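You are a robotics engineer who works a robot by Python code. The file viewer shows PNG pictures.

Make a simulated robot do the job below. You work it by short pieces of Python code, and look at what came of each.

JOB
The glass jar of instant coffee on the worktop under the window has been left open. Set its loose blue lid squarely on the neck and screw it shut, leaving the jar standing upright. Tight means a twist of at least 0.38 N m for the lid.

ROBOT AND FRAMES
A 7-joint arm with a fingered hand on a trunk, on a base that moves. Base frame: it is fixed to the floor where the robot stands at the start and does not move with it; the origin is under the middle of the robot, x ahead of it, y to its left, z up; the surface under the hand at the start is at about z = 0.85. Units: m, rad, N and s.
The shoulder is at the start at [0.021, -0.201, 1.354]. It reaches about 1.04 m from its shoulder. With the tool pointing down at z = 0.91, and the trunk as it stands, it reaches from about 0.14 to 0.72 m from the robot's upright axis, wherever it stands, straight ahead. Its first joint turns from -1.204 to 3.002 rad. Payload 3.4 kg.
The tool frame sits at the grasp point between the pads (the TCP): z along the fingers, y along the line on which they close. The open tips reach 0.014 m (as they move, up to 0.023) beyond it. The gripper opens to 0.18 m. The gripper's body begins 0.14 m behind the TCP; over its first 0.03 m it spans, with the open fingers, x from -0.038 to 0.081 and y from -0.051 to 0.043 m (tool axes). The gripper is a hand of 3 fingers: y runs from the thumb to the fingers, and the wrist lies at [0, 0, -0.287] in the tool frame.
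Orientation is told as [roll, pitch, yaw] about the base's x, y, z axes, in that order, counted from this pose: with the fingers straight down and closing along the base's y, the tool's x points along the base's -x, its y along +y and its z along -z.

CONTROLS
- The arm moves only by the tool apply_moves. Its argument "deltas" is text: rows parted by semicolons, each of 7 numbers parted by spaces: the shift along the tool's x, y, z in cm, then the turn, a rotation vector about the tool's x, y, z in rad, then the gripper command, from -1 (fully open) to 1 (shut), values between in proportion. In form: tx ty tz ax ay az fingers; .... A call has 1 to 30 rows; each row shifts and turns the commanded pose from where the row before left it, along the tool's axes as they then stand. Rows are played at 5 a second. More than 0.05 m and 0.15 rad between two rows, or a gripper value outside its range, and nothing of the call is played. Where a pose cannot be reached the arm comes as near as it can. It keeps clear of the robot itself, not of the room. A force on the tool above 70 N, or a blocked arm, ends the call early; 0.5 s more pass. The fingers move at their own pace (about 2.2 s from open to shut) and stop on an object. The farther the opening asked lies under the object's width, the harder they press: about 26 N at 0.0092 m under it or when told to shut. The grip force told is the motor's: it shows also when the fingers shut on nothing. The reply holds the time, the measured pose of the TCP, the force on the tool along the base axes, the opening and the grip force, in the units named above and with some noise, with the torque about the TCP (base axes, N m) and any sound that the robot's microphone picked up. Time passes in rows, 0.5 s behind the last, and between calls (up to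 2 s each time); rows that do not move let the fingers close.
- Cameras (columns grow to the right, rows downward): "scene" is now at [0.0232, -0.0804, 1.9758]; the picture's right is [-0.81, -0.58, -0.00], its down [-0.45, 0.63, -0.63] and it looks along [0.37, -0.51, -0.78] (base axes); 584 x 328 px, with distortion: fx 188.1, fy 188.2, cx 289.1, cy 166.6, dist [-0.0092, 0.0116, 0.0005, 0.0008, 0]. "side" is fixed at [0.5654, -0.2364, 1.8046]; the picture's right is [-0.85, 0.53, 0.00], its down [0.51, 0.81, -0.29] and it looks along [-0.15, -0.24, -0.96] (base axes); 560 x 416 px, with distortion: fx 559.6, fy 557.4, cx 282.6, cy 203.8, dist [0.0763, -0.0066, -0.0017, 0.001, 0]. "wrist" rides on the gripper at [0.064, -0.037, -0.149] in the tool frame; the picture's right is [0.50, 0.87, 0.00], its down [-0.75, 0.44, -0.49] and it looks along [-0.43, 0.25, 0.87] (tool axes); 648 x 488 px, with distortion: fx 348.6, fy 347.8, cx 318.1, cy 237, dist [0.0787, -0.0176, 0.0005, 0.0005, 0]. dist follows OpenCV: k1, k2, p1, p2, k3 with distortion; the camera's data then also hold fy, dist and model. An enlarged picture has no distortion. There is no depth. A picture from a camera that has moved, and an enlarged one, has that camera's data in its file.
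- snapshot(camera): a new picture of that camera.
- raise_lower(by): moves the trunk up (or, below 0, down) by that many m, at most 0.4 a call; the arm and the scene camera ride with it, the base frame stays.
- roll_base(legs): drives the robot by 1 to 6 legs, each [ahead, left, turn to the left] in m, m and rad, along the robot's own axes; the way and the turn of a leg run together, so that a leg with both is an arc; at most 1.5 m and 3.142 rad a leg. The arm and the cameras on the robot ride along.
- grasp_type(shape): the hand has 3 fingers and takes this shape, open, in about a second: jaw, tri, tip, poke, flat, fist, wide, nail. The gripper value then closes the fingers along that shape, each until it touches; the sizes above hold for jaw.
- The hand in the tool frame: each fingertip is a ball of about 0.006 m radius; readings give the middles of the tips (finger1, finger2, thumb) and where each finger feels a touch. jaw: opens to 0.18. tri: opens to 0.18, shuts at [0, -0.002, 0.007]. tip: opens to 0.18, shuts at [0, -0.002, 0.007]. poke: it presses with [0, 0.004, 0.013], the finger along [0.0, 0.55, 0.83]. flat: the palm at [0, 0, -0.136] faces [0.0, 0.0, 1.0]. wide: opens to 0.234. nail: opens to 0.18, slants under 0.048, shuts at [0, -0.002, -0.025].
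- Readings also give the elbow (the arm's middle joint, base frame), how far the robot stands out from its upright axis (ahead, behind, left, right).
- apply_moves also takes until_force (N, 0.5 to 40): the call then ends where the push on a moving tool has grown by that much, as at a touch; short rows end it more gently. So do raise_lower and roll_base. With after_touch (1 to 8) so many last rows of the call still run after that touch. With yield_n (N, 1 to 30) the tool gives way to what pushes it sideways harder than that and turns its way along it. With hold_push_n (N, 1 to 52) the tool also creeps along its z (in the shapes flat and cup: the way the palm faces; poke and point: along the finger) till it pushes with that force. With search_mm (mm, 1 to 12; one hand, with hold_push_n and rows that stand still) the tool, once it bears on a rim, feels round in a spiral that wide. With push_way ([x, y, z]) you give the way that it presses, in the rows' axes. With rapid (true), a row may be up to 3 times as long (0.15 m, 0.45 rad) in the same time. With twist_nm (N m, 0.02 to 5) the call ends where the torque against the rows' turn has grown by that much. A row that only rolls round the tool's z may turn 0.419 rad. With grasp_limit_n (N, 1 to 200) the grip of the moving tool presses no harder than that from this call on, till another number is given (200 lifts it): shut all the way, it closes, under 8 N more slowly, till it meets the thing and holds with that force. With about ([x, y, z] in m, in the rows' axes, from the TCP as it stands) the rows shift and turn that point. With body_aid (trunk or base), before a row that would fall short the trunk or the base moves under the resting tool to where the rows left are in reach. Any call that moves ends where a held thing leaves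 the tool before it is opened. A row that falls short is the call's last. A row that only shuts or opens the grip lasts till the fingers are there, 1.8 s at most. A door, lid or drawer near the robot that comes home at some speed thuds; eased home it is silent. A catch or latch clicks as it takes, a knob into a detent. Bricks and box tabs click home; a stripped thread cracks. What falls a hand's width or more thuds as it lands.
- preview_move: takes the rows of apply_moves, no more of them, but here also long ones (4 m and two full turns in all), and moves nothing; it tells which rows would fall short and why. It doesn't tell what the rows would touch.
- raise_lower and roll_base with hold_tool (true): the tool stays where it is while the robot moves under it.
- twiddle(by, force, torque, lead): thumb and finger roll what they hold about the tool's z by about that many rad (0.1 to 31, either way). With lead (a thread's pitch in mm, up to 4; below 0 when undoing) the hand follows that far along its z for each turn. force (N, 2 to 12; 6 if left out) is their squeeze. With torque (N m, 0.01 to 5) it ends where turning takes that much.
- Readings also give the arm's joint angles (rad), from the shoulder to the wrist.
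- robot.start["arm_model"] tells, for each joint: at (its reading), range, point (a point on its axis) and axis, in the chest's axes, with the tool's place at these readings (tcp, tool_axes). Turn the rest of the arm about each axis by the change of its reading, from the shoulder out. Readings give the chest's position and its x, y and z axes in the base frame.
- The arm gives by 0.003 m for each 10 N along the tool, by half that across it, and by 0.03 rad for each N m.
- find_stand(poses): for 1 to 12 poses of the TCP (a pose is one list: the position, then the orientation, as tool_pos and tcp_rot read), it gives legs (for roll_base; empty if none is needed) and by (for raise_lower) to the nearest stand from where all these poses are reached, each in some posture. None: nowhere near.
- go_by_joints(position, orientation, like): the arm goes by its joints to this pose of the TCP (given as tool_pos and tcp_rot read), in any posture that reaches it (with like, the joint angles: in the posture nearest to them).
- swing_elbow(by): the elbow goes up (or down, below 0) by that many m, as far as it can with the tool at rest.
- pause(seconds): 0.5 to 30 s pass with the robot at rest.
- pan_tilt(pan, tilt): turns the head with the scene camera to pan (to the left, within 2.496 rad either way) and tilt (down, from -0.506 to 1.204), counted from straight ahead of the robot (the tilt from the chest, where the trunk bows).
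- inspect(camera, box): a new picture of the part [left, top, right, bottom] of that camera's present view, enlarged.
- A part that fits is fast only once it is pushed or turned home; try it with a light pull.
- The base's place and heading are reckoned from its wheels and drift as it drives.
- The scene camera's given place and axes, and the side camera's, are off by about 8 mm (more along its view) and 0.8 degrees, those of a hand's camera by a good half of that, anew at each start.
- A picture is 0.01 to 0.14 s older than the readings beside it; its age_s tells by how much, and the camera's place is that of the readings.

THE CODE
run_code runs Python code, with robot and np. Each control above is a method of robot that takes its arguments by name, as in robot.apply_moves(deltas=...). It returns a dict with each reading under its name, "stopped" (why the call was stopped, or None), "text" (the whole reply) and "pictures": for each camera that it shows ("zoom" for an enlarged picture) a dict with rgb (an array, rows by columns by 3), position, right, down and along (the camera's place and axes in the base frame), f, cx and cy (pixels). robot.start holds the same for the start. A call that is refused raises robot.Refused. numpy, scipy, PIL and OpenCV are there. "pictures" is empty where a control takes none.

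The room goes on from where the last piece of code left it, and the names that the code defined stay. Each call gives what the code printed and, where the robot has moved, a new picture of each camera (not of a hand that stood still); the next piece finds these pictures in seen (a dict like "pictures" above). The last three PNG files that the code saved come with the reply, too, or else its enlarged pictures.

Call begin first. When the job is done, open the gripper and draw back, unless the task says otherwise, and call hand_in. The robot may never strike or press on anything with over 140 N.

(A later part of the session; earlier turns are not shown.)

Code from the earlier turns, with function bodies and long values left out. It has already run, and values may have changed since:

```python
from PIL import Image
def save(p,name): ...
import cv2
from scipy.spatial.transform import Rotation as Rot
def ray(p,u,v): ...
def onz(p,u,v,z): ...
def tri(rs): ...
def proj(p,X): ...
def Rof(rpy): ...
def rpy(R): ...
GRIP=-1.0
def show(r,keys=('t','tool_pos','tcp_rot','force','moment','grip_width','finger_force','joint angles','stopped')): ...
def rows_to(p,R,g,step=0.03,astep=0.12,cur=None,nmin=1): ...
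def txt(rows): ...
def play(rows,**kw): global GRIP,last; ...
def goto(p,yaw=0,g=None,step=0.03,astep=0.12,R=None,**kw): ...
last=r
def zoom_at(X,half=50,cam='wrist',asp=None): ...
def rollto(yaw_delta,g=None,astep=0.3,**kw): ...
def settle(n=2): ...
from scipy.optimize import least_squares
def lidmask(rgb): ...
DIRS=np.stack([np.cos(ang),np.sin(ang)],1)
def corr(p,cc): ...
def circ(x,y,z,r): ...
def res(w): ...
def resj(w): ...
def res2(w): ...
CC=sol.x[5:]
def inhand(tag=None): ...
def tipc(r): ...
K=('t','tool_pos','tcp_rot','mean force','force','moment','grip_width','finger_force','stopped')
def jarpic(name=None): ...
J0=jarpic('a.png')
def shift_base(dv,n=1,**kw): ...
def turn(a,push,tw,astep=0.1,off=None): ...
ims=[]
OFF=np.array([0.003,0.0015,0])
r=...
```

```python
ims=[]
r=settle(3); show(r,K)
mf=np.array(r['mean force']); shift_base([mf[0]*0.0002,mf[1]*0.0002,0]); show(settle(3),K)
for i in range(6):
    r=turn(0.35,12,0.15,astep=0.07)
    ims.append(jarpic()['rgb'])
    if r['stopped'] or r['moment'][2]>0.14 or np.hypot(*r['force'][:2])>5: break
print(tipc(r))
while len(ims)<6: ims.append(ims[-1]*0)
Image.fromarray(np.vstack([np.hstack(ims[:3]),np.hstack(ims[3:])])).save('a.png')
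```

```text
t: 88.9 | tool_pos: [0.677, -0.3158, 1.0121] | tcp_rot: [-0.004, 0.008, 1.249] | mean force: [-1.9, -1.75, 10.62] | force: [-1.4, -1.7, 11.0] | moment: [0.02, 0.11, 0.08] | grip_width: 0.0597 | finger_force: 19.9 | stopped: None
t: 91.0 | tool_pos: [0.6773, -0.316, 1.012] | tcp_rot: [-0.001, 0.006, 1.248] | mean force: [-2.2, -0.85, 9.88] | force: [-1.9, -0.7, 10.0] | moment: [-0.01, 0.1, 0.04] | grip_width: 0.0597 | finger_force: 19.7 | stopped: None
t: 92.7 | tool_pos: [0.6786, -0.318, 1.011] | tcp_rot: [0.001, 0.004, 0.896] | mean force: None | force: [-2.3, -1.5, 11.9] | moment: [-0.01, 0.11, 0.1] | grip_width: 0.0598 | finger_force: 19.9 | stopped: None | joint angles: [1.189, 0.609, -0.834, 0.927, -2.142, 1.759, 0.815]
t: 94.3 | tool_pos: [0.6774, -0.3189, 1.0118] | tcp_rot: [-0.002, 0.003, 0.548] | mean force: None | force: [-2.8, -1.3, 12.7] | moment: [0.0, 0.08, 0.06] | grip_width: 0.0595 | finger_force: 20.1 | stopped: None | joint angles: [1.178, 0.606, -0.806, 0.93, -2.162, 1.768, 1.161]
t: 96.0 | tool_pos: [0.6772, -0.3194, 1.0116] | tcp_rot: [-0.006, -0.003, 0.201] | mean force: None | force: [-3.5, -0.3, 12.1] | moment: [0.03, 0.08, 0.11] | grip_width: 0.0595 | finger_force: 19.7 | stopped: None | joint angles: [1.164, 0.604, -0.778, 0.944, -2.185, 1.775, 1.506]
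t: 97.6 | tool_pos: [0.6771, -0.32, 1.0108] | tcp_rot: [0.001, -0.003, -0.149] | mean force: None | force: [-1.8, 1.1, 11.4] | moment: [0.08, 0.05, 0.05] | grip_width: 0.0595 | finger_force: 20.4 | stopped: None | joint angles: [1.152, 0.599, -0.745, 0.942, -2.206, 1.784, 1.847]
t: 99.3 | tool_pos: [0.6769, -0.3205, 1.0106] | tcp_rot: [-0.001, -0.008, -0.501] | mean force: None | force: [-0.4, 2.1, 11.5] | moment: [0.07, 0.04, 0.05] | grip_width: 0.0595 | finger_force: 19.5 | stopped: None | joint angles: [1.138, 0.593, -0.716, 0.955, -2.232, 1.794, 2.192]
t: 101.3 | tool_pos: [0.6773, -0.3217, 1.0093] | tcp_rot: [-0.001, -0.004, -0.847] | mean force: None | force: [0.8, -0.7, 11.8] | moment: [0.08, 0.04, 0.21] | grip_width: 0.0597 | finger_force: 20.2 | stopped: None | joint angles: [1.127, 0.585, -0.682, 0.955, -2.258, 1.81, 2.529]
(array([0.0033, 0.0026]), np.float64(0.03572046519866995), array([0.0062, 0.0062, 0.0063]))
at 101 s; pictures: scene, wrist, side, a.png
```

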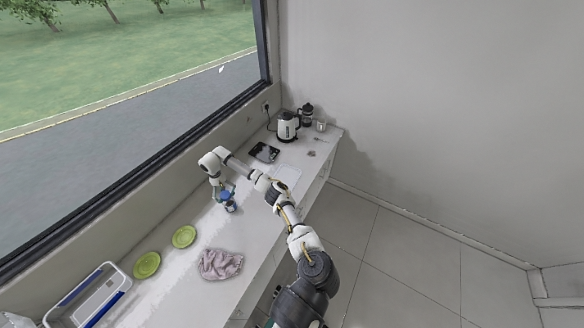

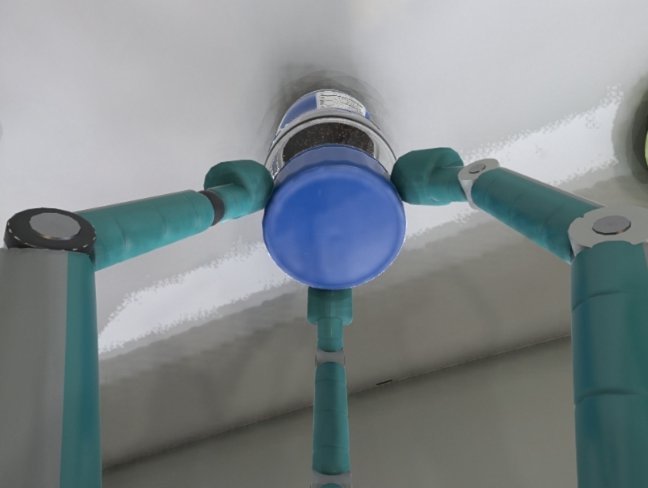

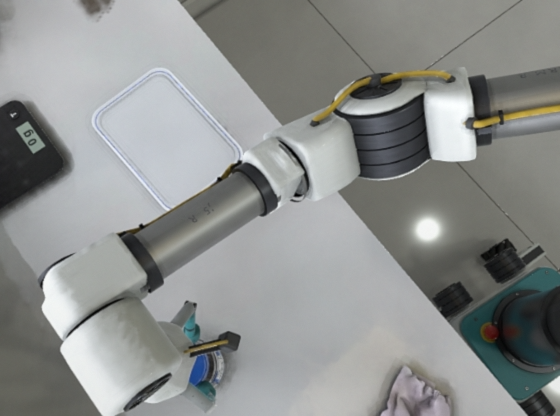

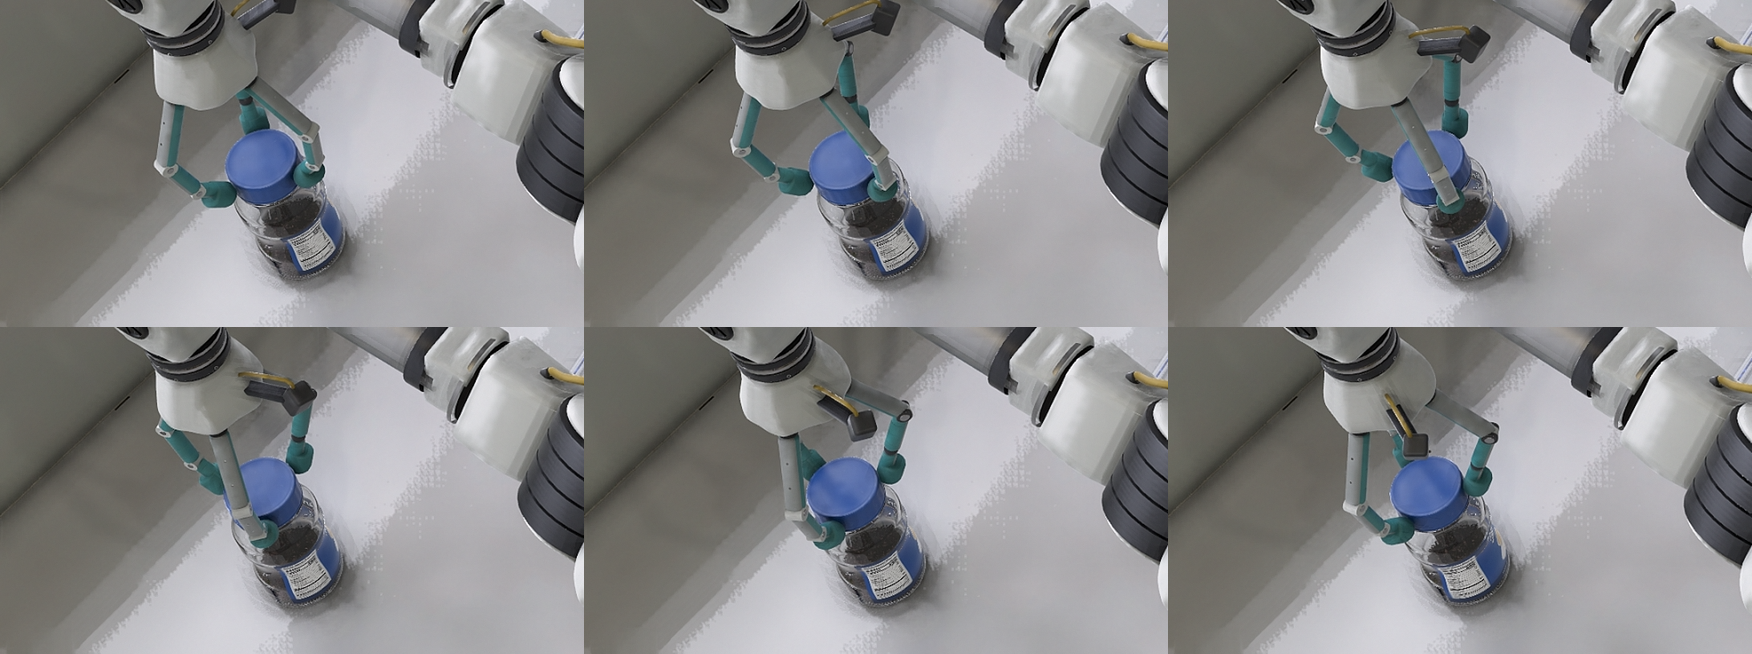

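```python
r=settle(3); show(r,K)
Cj=np.array(r['tool_pos'])+Rof(r['tcp_rot'])@OFF; print(Cj)
# ease twist and push, then open
r=play([[0,0,-0.1,0,0,-0.005,1.0]]*3+[[0,0,0,0,0,0,1.0]]*2); show(r,K)
r=play([[0,0,0,0,0,0,-0.1]]); r=settle(2); show(r,K)
J1=jarpic()
goto([Cj[0],Cj[1],1.05],last['tcp_rot'][2],step=0.01)
lv=[];ims=[]
for i in range(3):
    if i: rollto(1.6)
    r=settle(2); show(r)
    z,_=zoom_at([Cj[0],Cj[1],1.0],105); lv.append(z); ims.append(z['rgb'])
Image.fromarray(np.hstack(ims)).save('a.png')
J2=jarpic()
Image.fromarray(np.hstack([J0['rgb'],J2['rgb']])).save('b.png')
```

```text
t: 102.6 | tool_pos: [0.6772, -0.3217, 1.0093] | tcp_rot: [-0.001, -0.004, -0.847] | mean force: [-0.14, -0.59, 12.01] | force: [-0.4, -0.3, 11.7] | moment: [0.03, 0.01, 0.18] | grip_width: 0.0597 | finger_force: 20.1 | stopped: None
[ 0.6763 -0.3185  1.0093]
t: 104.2 | tool_pos: [0.6774, -0.3214, 1.0096] | tcp_rot: [0.004, -0.005, -0.835] | mean force: [-0.83, 0.85, 8.65] | force: [-1.2, 1.1, 8.6] | moment: [0.03, 0.0, 0.04] | grip_width: 0.0597 | finger_force: 20.0 | stopped: None
t: 107.3 | tool_pos: [0.677, -0.3217, 1.0113] | tcp_rot: [0.004, -0.002, -0.837] | mean force: [0.04, 0.16, 0.08] | force: [0.4, 0.0, 0.1] | moment: [-0.01, 0.01, -0.01] | grip_width: 0.0983 | finger_force: 0.1 | stopped: None
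t: 109.1 | tool_pos: [0.677, -0.3186, 1.0451] | tcp_rot: [-0.005, -0.001, -0.837] | force: [-0.1, 1.1, 0.5] | moment: [0.01, 0.01, -0.02] | grip_width: 0.0983 | finger_force: 0.1 | joint angles: [1.176, 0.588, -0.688, 0.977, -2.244, 1.874, 2.539] | stopped: None
t: 111.4 | tool_pos: [0.6768, -0.3189, 1.0441] | tcp_rot: [-0.004, 0.005, 0.766] | force: [0.9, -0.2, -0.2] | moment: [0.0, 0.04, 0.01] | grip_width: 0.0983 | finger_force: 0.0 | joint angles: [1.246, 0.637, -0.88, 0.963, -2.089, 1.799, 0.977] | stopped: None
t: 113.6 | tool_pos: [0.6769, -0.3188, 1.0446] | tcp_rot: [0.008, 0.0, 2.358] | force: [-0.7, 0.7, -0.3] | moment: [0.0, -0.03, 0.03] | grip_width: 0.0983 | finger_force: 0.0 | joint angles: [1.297, 0.656, -1.0, 0.948, -1.998, 1.756, -0.599] | stopped: None
at 114 s; pictures: scene, wrist, side, a.png, b.png
```

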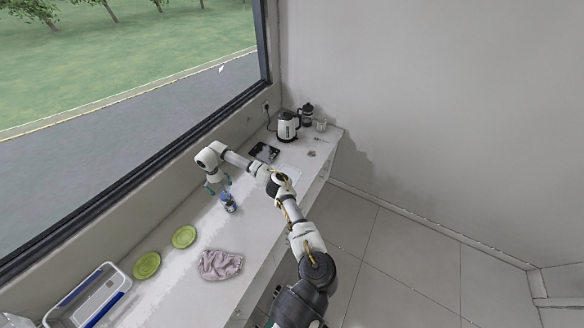

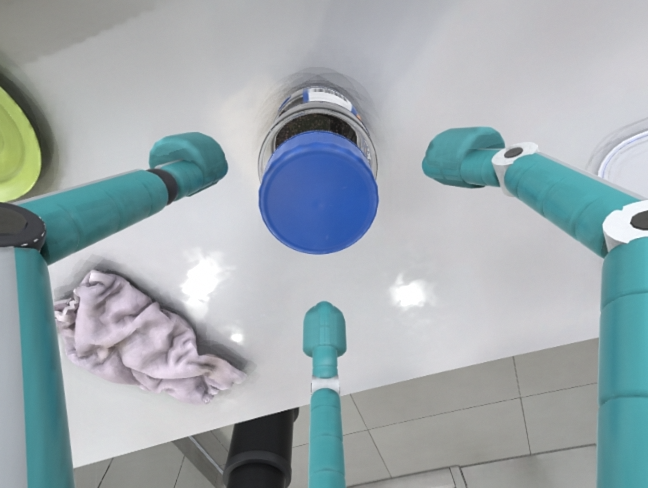

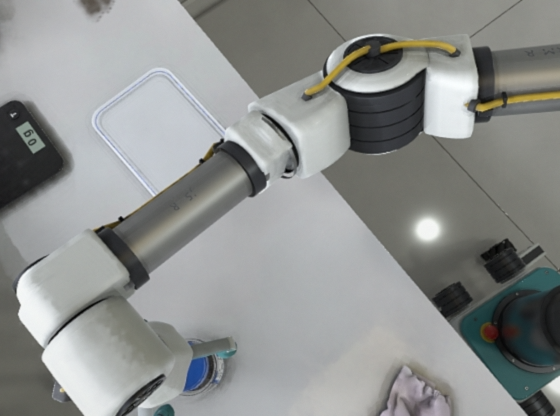

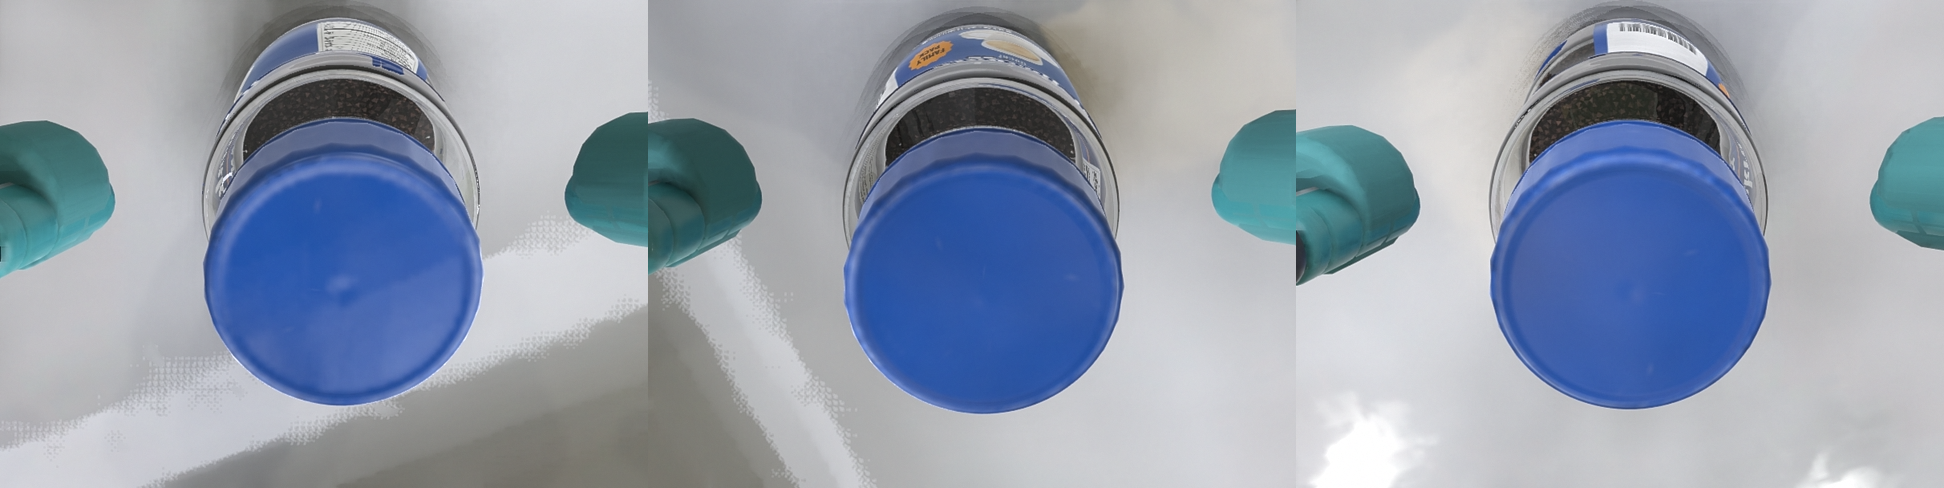

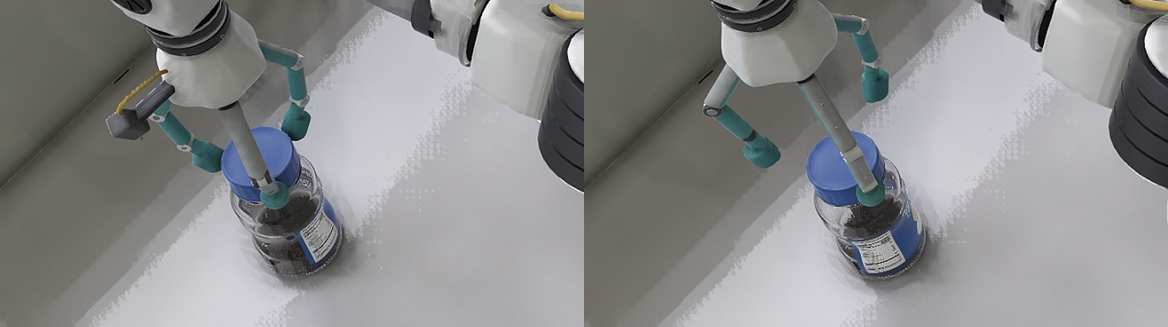

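```python
def bluesup(z):
    x=z['rgb'].astype(float)
    m=((x[...,2]-x[...,0]>25)&(x[...,2]-x[...,1]>20)).astype(np.uint8)
    m=cv2.morphologyEx(m,cv2.MORPH_OPEN,np.ones((5,5),np.uint8))
    n,l,s,_=cv2.connectedComponentsWithStats(m); k=1+np.argmax(s[1:,4])
    return (np.argwhere(l==k)[:,::-1].astype(float)@DIRS.T).max(0)
def fitlid(vs):
    S=[bluesup(z) for z in vs]
    def f(w):
        Rl=Rot.from_rotvec([w[3],w[4],0]).as_matrix()
        L=np.vstack([circ(0,0,0,0.0325),circ(0,0,-0.0242,0.0325)])@Rl.T+w[:3]
        return np.concatenate([(proj(corr(z,CC),L)@DIRS.T).max(0)-s for z,s in zip(vs,S)])
    s=least_squares(f,[0.6766,-0.3183,1.014,0,0],x_scale=[.001,.001,.001,.01,.01],loss='soft_l1')
    print('lid top',s.x,np.sqrt(np.mean(s.fun**2))); return s.x
L1=fitlid(lv)
YAW=last['tcp_rot'][2]
goto([L1[0],L1[1],1.02],YAW,step=0.008); show(settle())
goto([L1[0],L1[1],1.011],YAW,step=0.005); show(settle())
r=play([[0,0,0,0,0,0,0.18]]*2); show(r,K)
r=play([[0,0,0,0,0,0,1.0]]*4,grasp_limit_n=8); show(r,K+('touch',)); print(tipc(r))
r=play([[0,0,0,0,0,0,1.0]]*4,grasp_limit_n=200); show(r,K+('touch',)); print(tipc(r))
```

```text
lid top [ 0.6784 -0.3183  1.0163  0.0666  0.0874] 2.9568483853815337
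t: 115.4 | tool_pos: [0.6792, -0.3179, 1.0191] | tcp_rot: [0.001, 0.0, 2.359] | force: [-0.1, -0.1, -0.6] | moment: [-0.01, 0.01, 0.02] | grip_width: 0.0983 | finger_force: 0.1 | joint angles: [1.262, 0.649, -1.005, 0.935, -2.0, 1.71, -0.606] | stopped: None
t: 116.9 | tool_pos: [0.6774, -0.3183, 1.012] | tcp_rot: [0.001, 0.0, 2.359] | force: [-0.5, 0.3, 0.0] | moment: [-0.04, 0.01, -0.01] | grip_width: 0.0983 | finger_force: 0.1 | joint angles: [1.251, 0.653, -1.007, 0.937, -2.0, 1.698, -0.606] | stopped: None
t: 118.1 | tool_pos: [0.6775, -0.3182, 1.0121] | tcp_rot: [0.001, 0.0, 2.359] | mean force: [0.0, -0.15, -0.12] | force: [0.3, -0.9, 0.7] | moment: [0.02, 0.0, 0.04] | grip_width: 0.0729 | finger_force: 0.1 | stopped: None
t: 119.5 | tool_pos: [0.6775, -0.318, 1.0117] | tcp_rot: [0.001, 0.0, 2.361] | mean force: [0.21, 0.15, 0.2] | force: [0.7, 0.7, -0.5] | moment: [0.0, -0.02, -0.02] | grip_width: 0.0615 | finger_force: 8.4 | stopped: None | touch: [[0.026, 0.0155, 0.007], [-0.0284, 0.0178, 0.0073], [0.0, -0.0328, 0.0071]]
(array([-0.002 , -0.0014]), np.float64(0.03654674937085602), array([0.0072, 0.0076, 0.0074]))
t: 120.4 | tool_pos: [0.6775, -0.3192, 1.0116] | tcp_rot: [0.001, 0.0, 2.359] | mean force: [0.52, 0.47, -0.26] | force: [-0.4, 0.0, 0.1] | moment: [-0.03, 0.05, 0.03] | grip_width: 0.0606 | finger_force: 26.0 | stopped: None | touch: [[0.0261, 0.0165, 0.0067], [-0.0289, 0.0168, 0.0067], [-0.0003, -0.0339, 0.0054]]
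(array([-0.0013, -0.0005]), np.float64(0.0356565380477815), array([0.0069, 0.0071, 0.0057]))
at 120 s; pictures: scene, wrist, side
```

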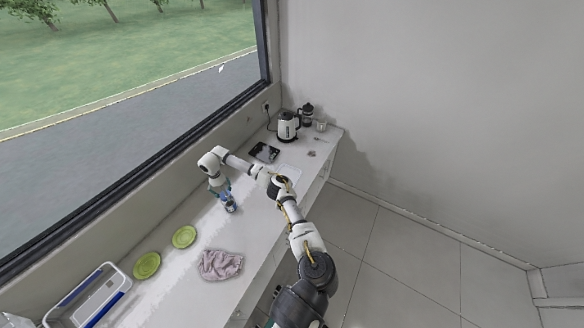

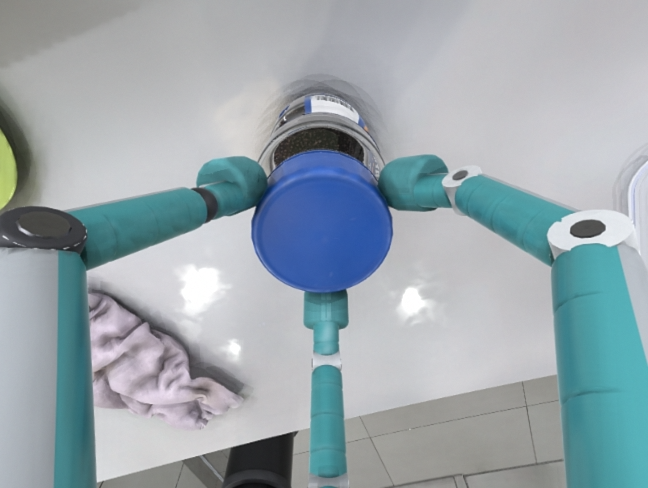

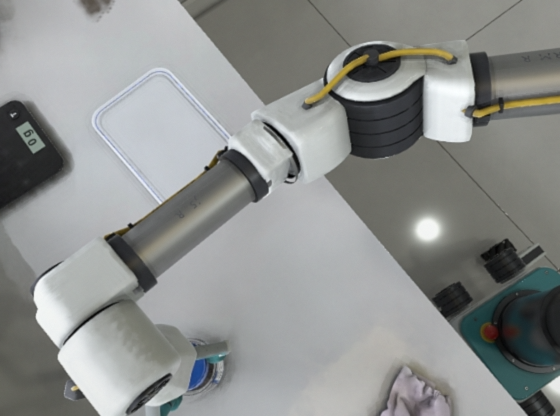

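```python
OFF=np.array([-0.0013,-0.001,0])
z0=last['tool_pos'][2]
for F in (8,15,21,27,32):
    r=play([[0,0,0,0,0,0,1.0]]*6,hold_push_n=F); show(r,K); print('   ',r.get('touch'),tipc(r)[2]); inhand()
    if r['stopped'] or z0-r['tool_pos'][2]>0.005 or np.hypot(*r['mean force'][:2])>6: break
jarpic('a.png')
```

```text
t: 121.8 | tool_pos: [0.6789, -0.3186, 1.011] | tcp_rot: [-0.001, 0.002, 2.359] | mean force: [0.47, -0.8, 5.63] | force: [0.1, -0.9, 7.8] | moment: [-0.01, 0.04, 0.04] | grip_width: 0.0608 | finger_force: 26.1 | stopped: None
    [[0.026, 0.0158, 0.0072], [-0.0292, 0.0172, 0.0074], [-0.0001, -0.0321, 0.0059]] [0.0063 0.0071 0.0057]
lid in tool (x,y,z,tiltx,tilty) [-0.0033 -0.0013  0.005  -0.0459 -0.0056] rms px 8.41
t: 123.2 | tool_pos: [0.6787, -0.3185, 1.0105] | tcp_rot: [-0.002, 0.002, 2.359] | mean force: [0.32, -1.66, 12.69] | force: [-0.5, -3.0, 14.0] | moment: [-0.02, 0.04, 0.01] | grip_width: 0.0611 | finger_force: 25.7 | stopped: None
    [[0.0252, 0.015, 0.0067], [-0.0289, 0.0162, 0.0054], [-0.0004, -0.0331, 0.0057]] [0.0063 0.0056 0.0057]
lid in tool (x,y,z,tiltx,tilty) [-0.0022 -0.0008  0.0051 -0.0459 -0.0081] rms px 8.52
t: 124.6 | tool_pos: [0.6787, -0.3179, 1.0096] | tcp_rot: [-0.002, 0.002, 2.359] | mean force: [-0.27, -1.92, 18.91] | force: [-0.5, -1.0, 21.3] | moment: [-0.07, 0.1, -0.03] | grip_width: 0.0613 | finger_force: 25.9 | stopped: None
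    [[0.0258, 0.016, 0.0066], [-0.0292, 0.0181, 0.0057], [-0.0003, -0.0323, 0.0059]] [0.006  0.0059 0.0061]
lid in tool (x,y,z,tiltx,tilty) [-0.0026 -0.0012  0.0048 -0.0621  0.0012] rms px 8.12
t: 126.0 | tool_pos: [0.6781, -0.3171, 1.0089] | tcp_rot: [-0.004, 0.004, 2.357] | mean force: [-0.28, -2.14, 24.79] | force: [-0.3, -1.3, 27.4] | moment: [-0.07, 0.1, -0.03] | grip_width: 0.0619 | finger_force: 25.8 | stopped: None
    [[0.0257, 0.0165, 0.0063], [-0.0289, 0.0179, 0.0056], [-0.0007, -0.0321, 0.0047]] [0.006  0.0059 0.0046]
lid in tool (x,y,z,tiltx,tilty) [-0.0014 -0.0001  0.0048 -0.0685 -0.0037] rms px 8.2
t: 127.5 | tool_pos: [0.6779, -0.3178, 1.008] | tcp_rot: [-0.008, 0.004, 2.356] | mean force: [-0.51, -1.8, 29.98] | force: [-0.6, -2.8, 31.9] | moment: [-0.1, 0.13, -0.01] | grip_width: 0.0624 | finger_force: 26.0 | stopped: None
    [[0.0259, 0.017, 0.0068], [-0.0289, 0.0181, 0.0057], [-0.0004, -0.0321, 0.0049]] [0.006  0.0059 0.0046]
lid in tool (x,y,z,tiltx,tilty) [-0.0021 -0.0006  0.0032 -0.0639  0.0006] rms px 8.44
at 128 s; pictures: scene, wrist, side, a.png
```

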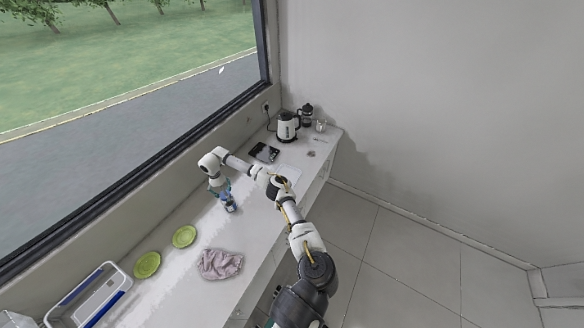

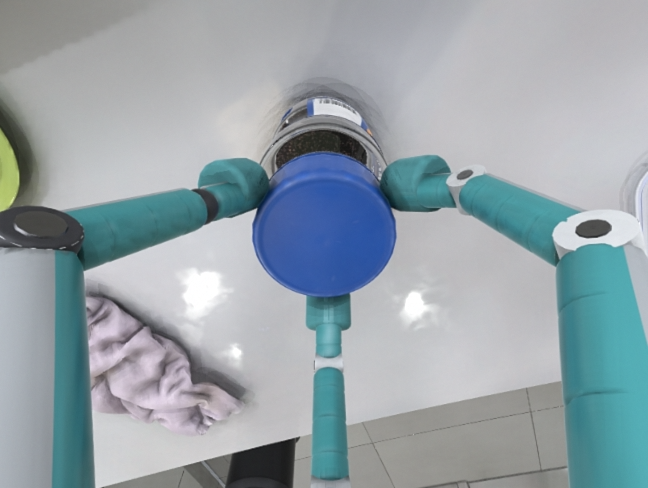

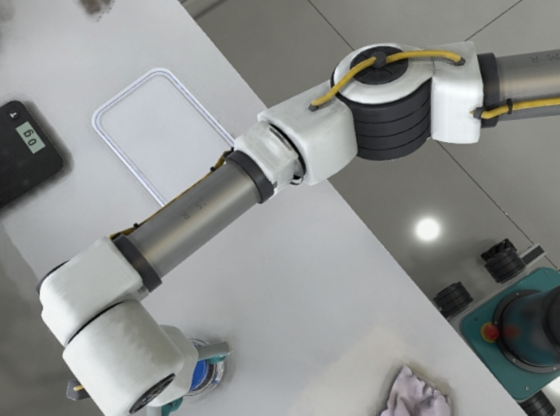

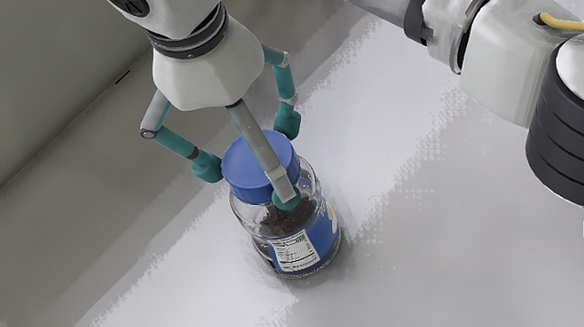

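```python
ims=[];wims=[]
def mz(n=4):
    v=[]
    for i in range(n):
        r=robot.pause(seconds=0.5); v.append(r['moment'])
    return np.mean(v,0)
tq=0.0
for i in range(6):
    r=turn(0.08,34,max(0.05,0.52-tq),astep=0.02); tq=r['moment'][2]
    print('   ',r.get('touch'),r['fingertips'])
    ims.append(jarpic()['rgb'][90:300,170:400])
    if r['stopped'] or tq>0.48 or r['tool_pos'][2]<1.003 or np.hypot(*r['force'][:2])>7: break
print(r['text'])
Image.fromarray(np.hstack(ims)).save('a.png')
```

```text
t: 128.7 | tool_pos: [0.6777, -0.3152, 1.0074] | tcp_rot: [-0.01, 0.007, 2.29] | mean force: None | force: [-0.6, -0.6, 32.8] | moment: [-0.14, 0.05, 0.17] | grip_width: 0.0626 | finger_force: 26.2 | stopped: None | joint angles: [1.243, 0.642, -1.004, 0.911, -2.005, 1.674, -0.552]
    [[0.0296, 0.0158, 0.0058], [-0.0258, 0.0196, 0.0053], [-0.0002, -0.0317, 0.0053]] [[0.0303, 0.0161, 0.0063], [-0.0279, 0.0217, 0.0051], [0.0002, -0.035, 0.0046]]
t: 130.1 | tool_pos: [0.6777, -0.3164, 1.0085] | tcp_rot: [-0.011, 0.015, 2.211] | mean force: None | force: [-2.5, 1.3, 32.5] | moment: [-0.14, 0.04, 0.3] | grip_width: 0.0629 | finger_force: 26.7 | stopped: None | joint angles: [1.241, 0.644, -1.002, 0.92, -2.011, 1.672, -0.468]
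    [[0.0304, 0.0145, 0.0062], [-0.0248, 0.021, 0.0047], [0.0005, -0.0314, 0.0053]] [[0.0316, 0.0165, 0.0057], [-0.0269, 0.0228, 0.0052], [0.0002, -0.035, 0.0046]]
t: 131.4 | tool_pos: [0.6777, -0.3159, 1.0083] | tcp_rot: [-0.015, 0.009, 2.134] | mean force: None | force: [-1.4, 3.0, 32.5] | moment: [-0.22, -0.05, 0.36] | grip_width: 0.0629 | finger_force: 26.1 | stopped: None | joint angles: [1.236, 0.646, -0.995, 0.922, -2.011, 1.672, -0.393]
    [[0.0313, 0.0135, 0.0062], [-0.0245, 0.0214, 0.0042], [0.0013, -0.0322, 0.0045]] [[0.0335, 0.0146, 0.0056], [-0.0269, 0.0241, 0.0043], [0.0002, -0.035, 0.0046]]
t: 132.6 | tool_pos: [0.6778, -0.3135, 1.0081] | tcp_rot: [-0.019, 0.009, 2.056] | mean force: None | force: [-1.5, 1.3, 34.1] | moment: [-0.24, -0.01, 0.42] | grip_width: 0.0628 | finger_force: 25.5 | stopped: None | joint angles: [1.234, 0.646, -0.991, 0.925, -2.016, 1.672, -0.311]
    [[0.0311, 0.0128, 0.0062], [-0.0235, 0.0219, 0.0035], [0.001, -0.0319, 0.0051]] [[0.0343, 0.014, 0.0062], [-0.0252, 0.0246, 0.0041], [0.0002, -0.035, 0.0046]]
t: 133.8 | tool_pos: [0.6783, -0.313, 1.008] | tcp_rot: [-0.02, 0.01, 1.979] | mean force: None | force: [-0.7, 2.3, 34.6] | moment: [-0.27, -0.02, 0.41] | grip_width: 0.0628 | finger_force: 26.4 | stopped: None | joint angles: [1.232, 0.644, -0.988, 0.929, -2.019, 1.672, -0.232]
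    [[0.0317, 0.0123, 0.0059], [-0.022, 0.0214, 0.0043], [0.0014, -0.0324, 0.0054]] [[0.0355, 0.0132, 0.0064], [-0.0247, 0.0245, 0.0051], [0.0002, -0.035, 0.0046]]
t: 135.1 | tool_pos: [0.6788, -0.3153, 1.0069] | tcp_rot: [-0.018, 0.012, 1.894] | mean force: None | force: [0.9, 1.8, 33.5] | moment: [-0.28, -0.09, 0.44] | grip_width: 0.0628 | finger_force: 26.3 | stopped: None | joint angles: [1.232, 0.642, -0.984, 0.925, -2.026, 1.674, -0.148]
    [[0.0336, 0.0107, 0.0063], [-0.0212, 0.0228, 0.0043], [0.0002, -0.033, 0.005]] [[0.0362, 0.0127, 0.0063], [-0.0224, 0.0248, 0.0042], [0.0007, -0.0364, 0.0049]]
t: 135.1
tool_pos: [0.6788, -0.3153, 1.0069]
tcp_rot: [-0.018, 0.012, 1.894]
force: [0.9, 1.8, 33.5]
moment: [-0.28, -0.09, 0.44]
grip_width: 0.0628
finger_force: 26.3
shape: tri
fingertips: [[0.0362, 0.0127, 0.0063], [-0.0224, 0.0248, 0.0042], [0.0007, -0.0364, 0.0049]]
touch: [[0.0336, 0.0107, 0.0063], [-0.0212, 0.0228, 0.0043], [0.0002, -0.033, 0.005]]
joint angles: [1.232, 0.642, -0.984, 0.925, -2.026, 1.674, -0.148]
elbow: [0.3313, -0.4128, 1.2651]
joints allow a turn about the tool's z of: [3.316, -2.793]
trunk travel left (down, up): [-0.462, 0.081]
robot x, y, heading: [-0.0011, -0.0005, 0.002]
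stands out: [0.758, 0.256, 0.239, 0.493]
chest position: [-0.0017, -0.0018, 1.3567]
chest axes: [[1.0, 0.0, -0.0016], [0.0, 1.0, 0.0011], [0.0016, -0.0011, 1.0]]
head pan, tilt: [-0.948, 0.885]
at 135 s; pictures: scene, wrist, side, a.png
```

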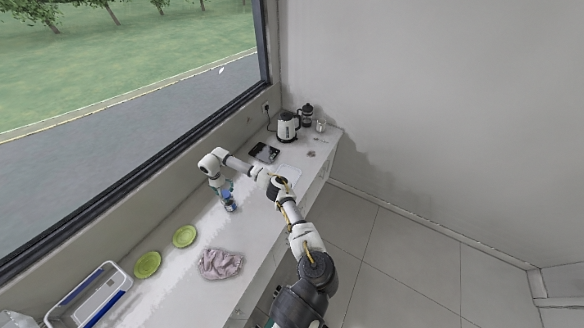

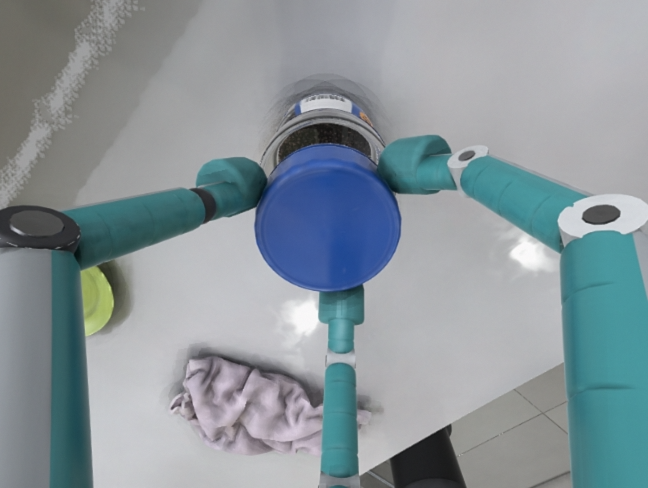

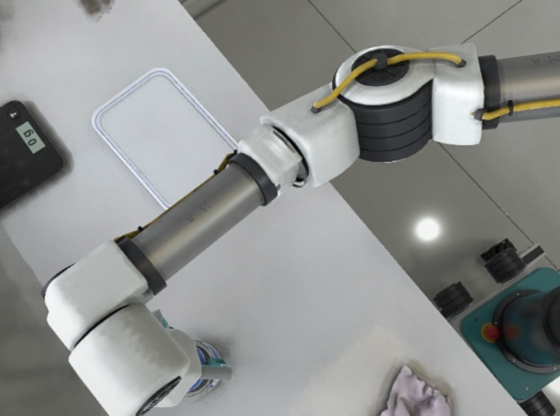

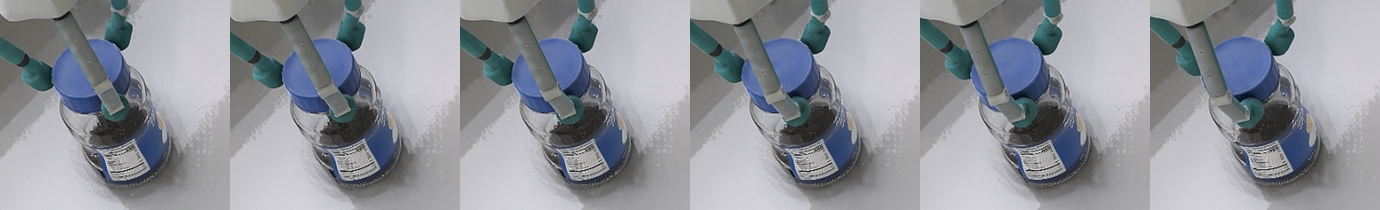

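```python
print('mean moment',mz(4)); last=robot.pause(seconds=0.5); show(last,K)
ims=[]
for F in (38,42):
    r=play([[0,0,0,0,0,0,1.0]]*5,hold_push_n=F); show(r,K); print('   ',r.get('touch'))
    if r['stopped'] or r['tool_pos'][2]<1.003: break
else:
    tq=r['moment'][2]
    for i in range(3):
        r=turn(0.06,42,max(0.05,0.58-tq),astep=0.02,off=[0.003,0,0]); tq=r['moment'][2]
        print('   ',r.get('touch'),r['fingertips'])
        ims.append(jarpic()['rgb'][90:300,170:400])
        if r['stopped'] or tq>0.52 or r['tool_pos'][2]<1.002 or np.hypot(*r['force'][:2])>7: break
    print('mean moment',mz(3)); last=robot.pause(seconds=0.5); print(last['text'])
    Image.fromarray(np.hstack(ims)).save('a.png')
```

```text
mean moment [-0.255  -0.0625  0.41  ]
t: 137.6 | tool_pos: [0.6788, -0.3153, 1.0069] | tcp_rot: [-0.018, 0.012, 1.894] | mean force: [0.86, 1.78, 33.98] | force: [1.1, 1.9, 33.5] | moment: [-0.27, -0.07, 0.43] | grip_width: 0.063 | finger_force: 25.7 | stopped: None
t: 138.8 | tool_pos: [0.6788, -0.3152, 1.0066] | tcp_rot: [-0.019, 0.012, 1.891] | mean force: [0.49, 1.73, 36.27] | force: [0.3, 1.6, 36.1] | moment: [-0.3, -0.08, 0.41] | grip_width: 0.063 | finger_force: 26.1 | stopped: None
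    [[0.0325, 0.0118, 0.0057], [-0.0209, 0.0215, 0.0037], [0.0018, -0.0327, 0.0053]]
t: 140.0 | tool_pos: [0.6784, -0.3139, 1.0064] | tcp_rot: [-0.022, 0.014, 1.889] | mean force: [0.22, 1.02, 40.51] | force: [-0.8, 0.7, 41.5] | moment: [-0.31, -0.07, 0.33] | grip_width: 0.0634 | finger_force: 25.9 | stopped: None
    [[0.0335, 0.0107, 0.0054], [-0.0207, 0.0215, 0.0047], [0.0004, -0.0324, 0.0048]]
t: 141.4 | tool_pos: [0.6786, -0.3134, 1.0062] | tcp_rot: [-0.024, 0.01, 1.834] | mean force: None | force: [-0.7, 2.9, 41.7] | moment: [-0.35, -0.08, 0.47] | grip_width: 0.0631 | finger_force: 25.9 | stopped: None | joint angles: [1.227, 0.641, -0.981, 0.923, -2.028, 1.667, -0.091]
    [[0.034, 0.0106, 0.0052], [-0.0201, 0.0222, 0.0046], [0.0018, -0.0331, 0.005]] [[0.0372, 0.0128, 0.0052], [-0.0222, 0.0249, 0.0045], [-0.0004, -0.0352, 0.0049]]
t: 142.5 | tool_pos: [0.6795, -0.3141, 1.0055] | tcp_rot: [-0.027, 0.009, 1.776] | mean force: None | force: [0.7, 3.1, 41.7] | moment: [-0.4, -0.09, 0.51] | grip_width: 0.0634 | finger_force: 25.8 | stopped: None | joint angles: [1.225, 0.641, -0.977, 0.923, -2.032, 1.669, -0.033]
    [[0.0346, 0.01, 0.005], [-0.0186, 0.0221, 0.0046], [0.0013, -0.0327, 0.0053]] [[0.0369, 0.0112, 0.0052], [-0.0206, 0.0246, 0.0041], [-0.0001, -0.0359, 0.0047]]
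t: 143.6 | tool_pos: [0.6799, -0.3141, 1.0053] | tcp_rot: [-0.026, 0.006, 1.718] | mean force: None | force: [2.2, 2.6, 41.9] | moment: [-0.42, -0.13, 0.47] | grip_width: 0.0633 | finger_force: 26.7 | stopped: None | joint angles: [1.225, 0.639, -0.972, 0.923, -2.033, 1.669, 0.023]
    [[0.0351, 0.0088, 0.0053], [-0.0189, 0.0224, 0.005], [0.0004, -0.0339, 0.0048]] [[0.0386, 0.0104, 0.005], [-0.0196, 0.0246, 0.003], [-0.0001, -0.0359, 0.0047]]
mean moment [-0.4333 -0.1433  0.4767]
t: 145.7
tool_pos: [0.68, -0.3141, 1.0053]
tcp_rot: [-0.026, 0.009, 1.714]
force: [0.6, 3.5, 41.8]
mean force: [1.38, 3.04, 41.81]
moment: [-0.47, -0.12, 0.53]
grip_width: 0.0633
finger_force: 26.6
shape: tri
fingertips: [[0.0386, 0.0104, 0.005], [-0.0196, 0.0246, 0.003], [-0.0001, -0.0359, 0.0047]]
touch: [[0.0338, 0.0085, 0.0056], [-0.0187, 0.022, 0.0033], [0.0006, -0.034, 0.005]]
joint angles: [1.225, 0.639, -0.972, 0.922, -2.033, 1.669, 0.024]
elbow: [0.3334, -0.4091, 1.2615]
trunk travel left (down, up): [-0.462, 0.081]
robot x, y, heading: [-0.0011, -0.0005, 0.002]
stands out: [0.761, 0.256, 0.239, 0.491]
chest position: [-0.0023, -0.0001, 1.3569]
chest axes: [[1.0, 0.0, -0.0006], [0.0, 1.0, 0.0], [0.0006, 0.0, 1.0]]
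head pan, tilt: [-0.948, 0.885]
at 146 s; pictures: scene, wrist, side, a.png
```

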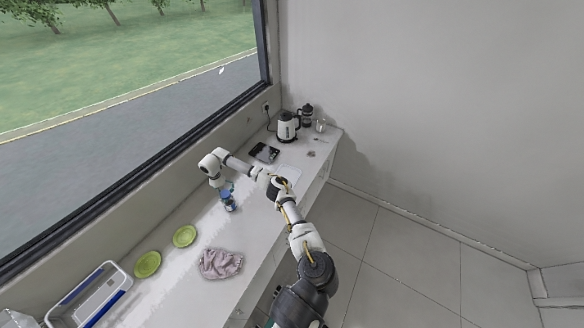

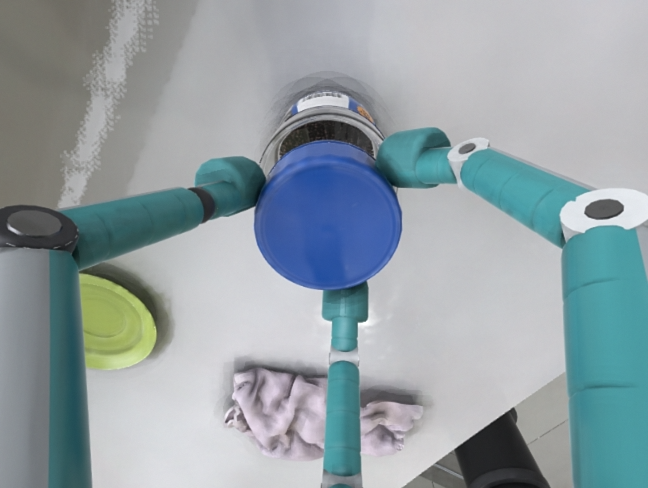

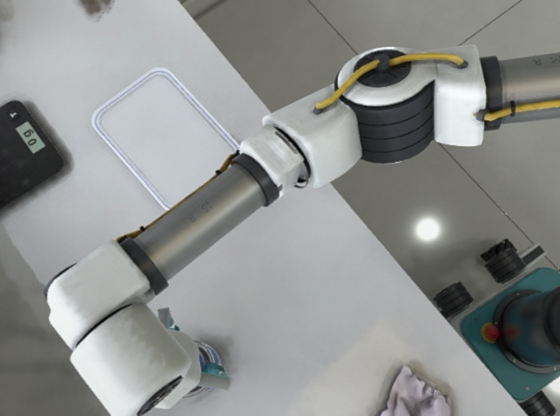

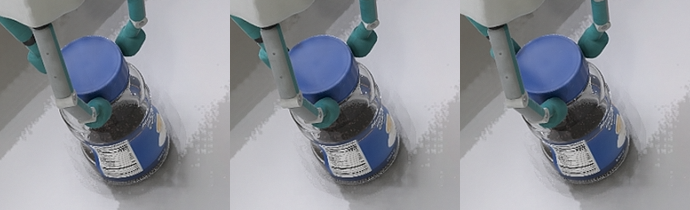

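```python
def ease(off=(0.003,0,0)):
    for i in range(8):
        m=last['moment'][2]
        if m<0.14: break
        r=play([[0,0,0,0,0,-0.015,1.0]]*2,about=list(off)); show(r,('moment','force','tcp_rot'))
    for F in (25,12,3):
        r=play([[0,0,0,0,0,0,1.0]]*6,hold_push_n=F); show(r,K)
ease()
print(tipc(last))
r=play([[0,0,0,0,0,0,-0.1]]); r=settle(2); show(r,K)
goto([0.677,-0.318,1.05],last['tcp_rot'][2],step=0.01)
lv=[];ims=[]
for i in range(3):
    if i: rollto([0,-2.0,3.0][i])
    r=settle(2); show(r)
    z,_=zoom_at([0.677,-0.318,1.0],105); lv.append(z); ims.append(z['rgb'])
Image.fromarray(np.hstack(ims)).save('a.png')
L2=fitlid(lv)
J3=jarpic('b.png')
```

```text
moment: [-0.4, -0.12, 0.23] | force: [0.8, 1.9, 41.7] | tcp_rot: [-0.024, 0.008, 1.739]
moment: [-0.35, -0.13, 0.13] | force: [1.9, 1.0, 41.6] | tcp_rot: [-0.026, 0.005, 1.764]
t: 148.4 | tool_pos: [0.6782, -0.3146, 1.0077] | tcp_rot: [-0.018, 0.0, 1.766] | mean force: [1.03, 1.96, 31.27] | force: [1.0, 1.7, 26.6] | moment: [-0.28, -0.11, 0.17] | grip_width: 0.0634 | finger_force: 25.8 | stopped: None
t: 150.1 | tool_pos: [0.6787, -0.3162, 1.008] | tcp_rot: [-0.01, 0.002, 1.764] | mean force: [2.39, 0.52, 15.72] | force: [3.2, -0.3, 11.7] | moment: [-0.11, 0.0, 0.0] | grip_width: 0.0632 | finger_force: 25.8 | stopped: None
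t: 151.4 | tool_pos: [0.679, -0.3168, 1.0083] | tcp_rot: [-0.006, 0.003, 1.76] | mean force: [2.09, 0.08, 6.52] | force: [1.8, 0.4, 3.3] | moment: [-0.09, 0.0, -0.01] | grip_width: 0.063 | finger_force: 26.0 | stopped: None
(array([ 0.0024, -0.0007]), np.float64(0.03531304695335394), array([0.0062, 0.0052, 0.0047]))
t: 153.5 | tool_pos: [0.6768, -0.3187, 1.0079] | tcp_rot: [-0.001, 0.002, 1.761] | mean force: [-0.26, 0.09, 0.29] | force: [0.4, 0.4, 0.1] | moment: [-0.03, -0.03, -0.03] | grip_width: 0.0989 | finger_force: 0.0 | stopped: None
t: 155.5 | tool_pos: [0.6762, -0.3176, 1.0485] | tcp_rot: [-0.001, 0.002, 1.761] | force: [-0.4, 0.2, 0.3] | moment: [-0.02, 0.0, 0.04] | grip_width: 0.0989 | finger_force: 0.1 | joint angles: [1.29, 0.658, -0.979, 0.96, -2.005, 1.763, 0.0] | stopped: None
t: 158.0 | tool_pos: [0.6769, -0.3169, 1.0483] | tcp_rot: [0.005, -0.002, -0.238] | force: [-0.6, 0.3, 0.2] | moment: [0.0, 0.02, -0.02] | grip_width: 0.0989 | finger_force: 0.1 | joint angles: [1.225, 0.623, -0.81, 0.967, -2.133, 1.826, 1.969] | stopped: None
t: 161.1 | tool_pos: [0.6784, -0.3176, 1.0487] | tcp_rot: [-0.006, -0.001, 2.76] | force: [-1.4, 0.1, -0.4] | moment: [0.03, 0.03, -0.01] | grip_width: 0.0989 | finger_force: 0.2 | joint angles: [1.321, 0.665, -1.051, 0.944, -1.95, 1.733, -0.993] | stopped: None
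lid top [ 0.6823 -0.3187  1.0161 -0.0384  0.1095] 3.548181459672093
at 161 s; pictures: scene, wrist, side, a.png, b.png
```

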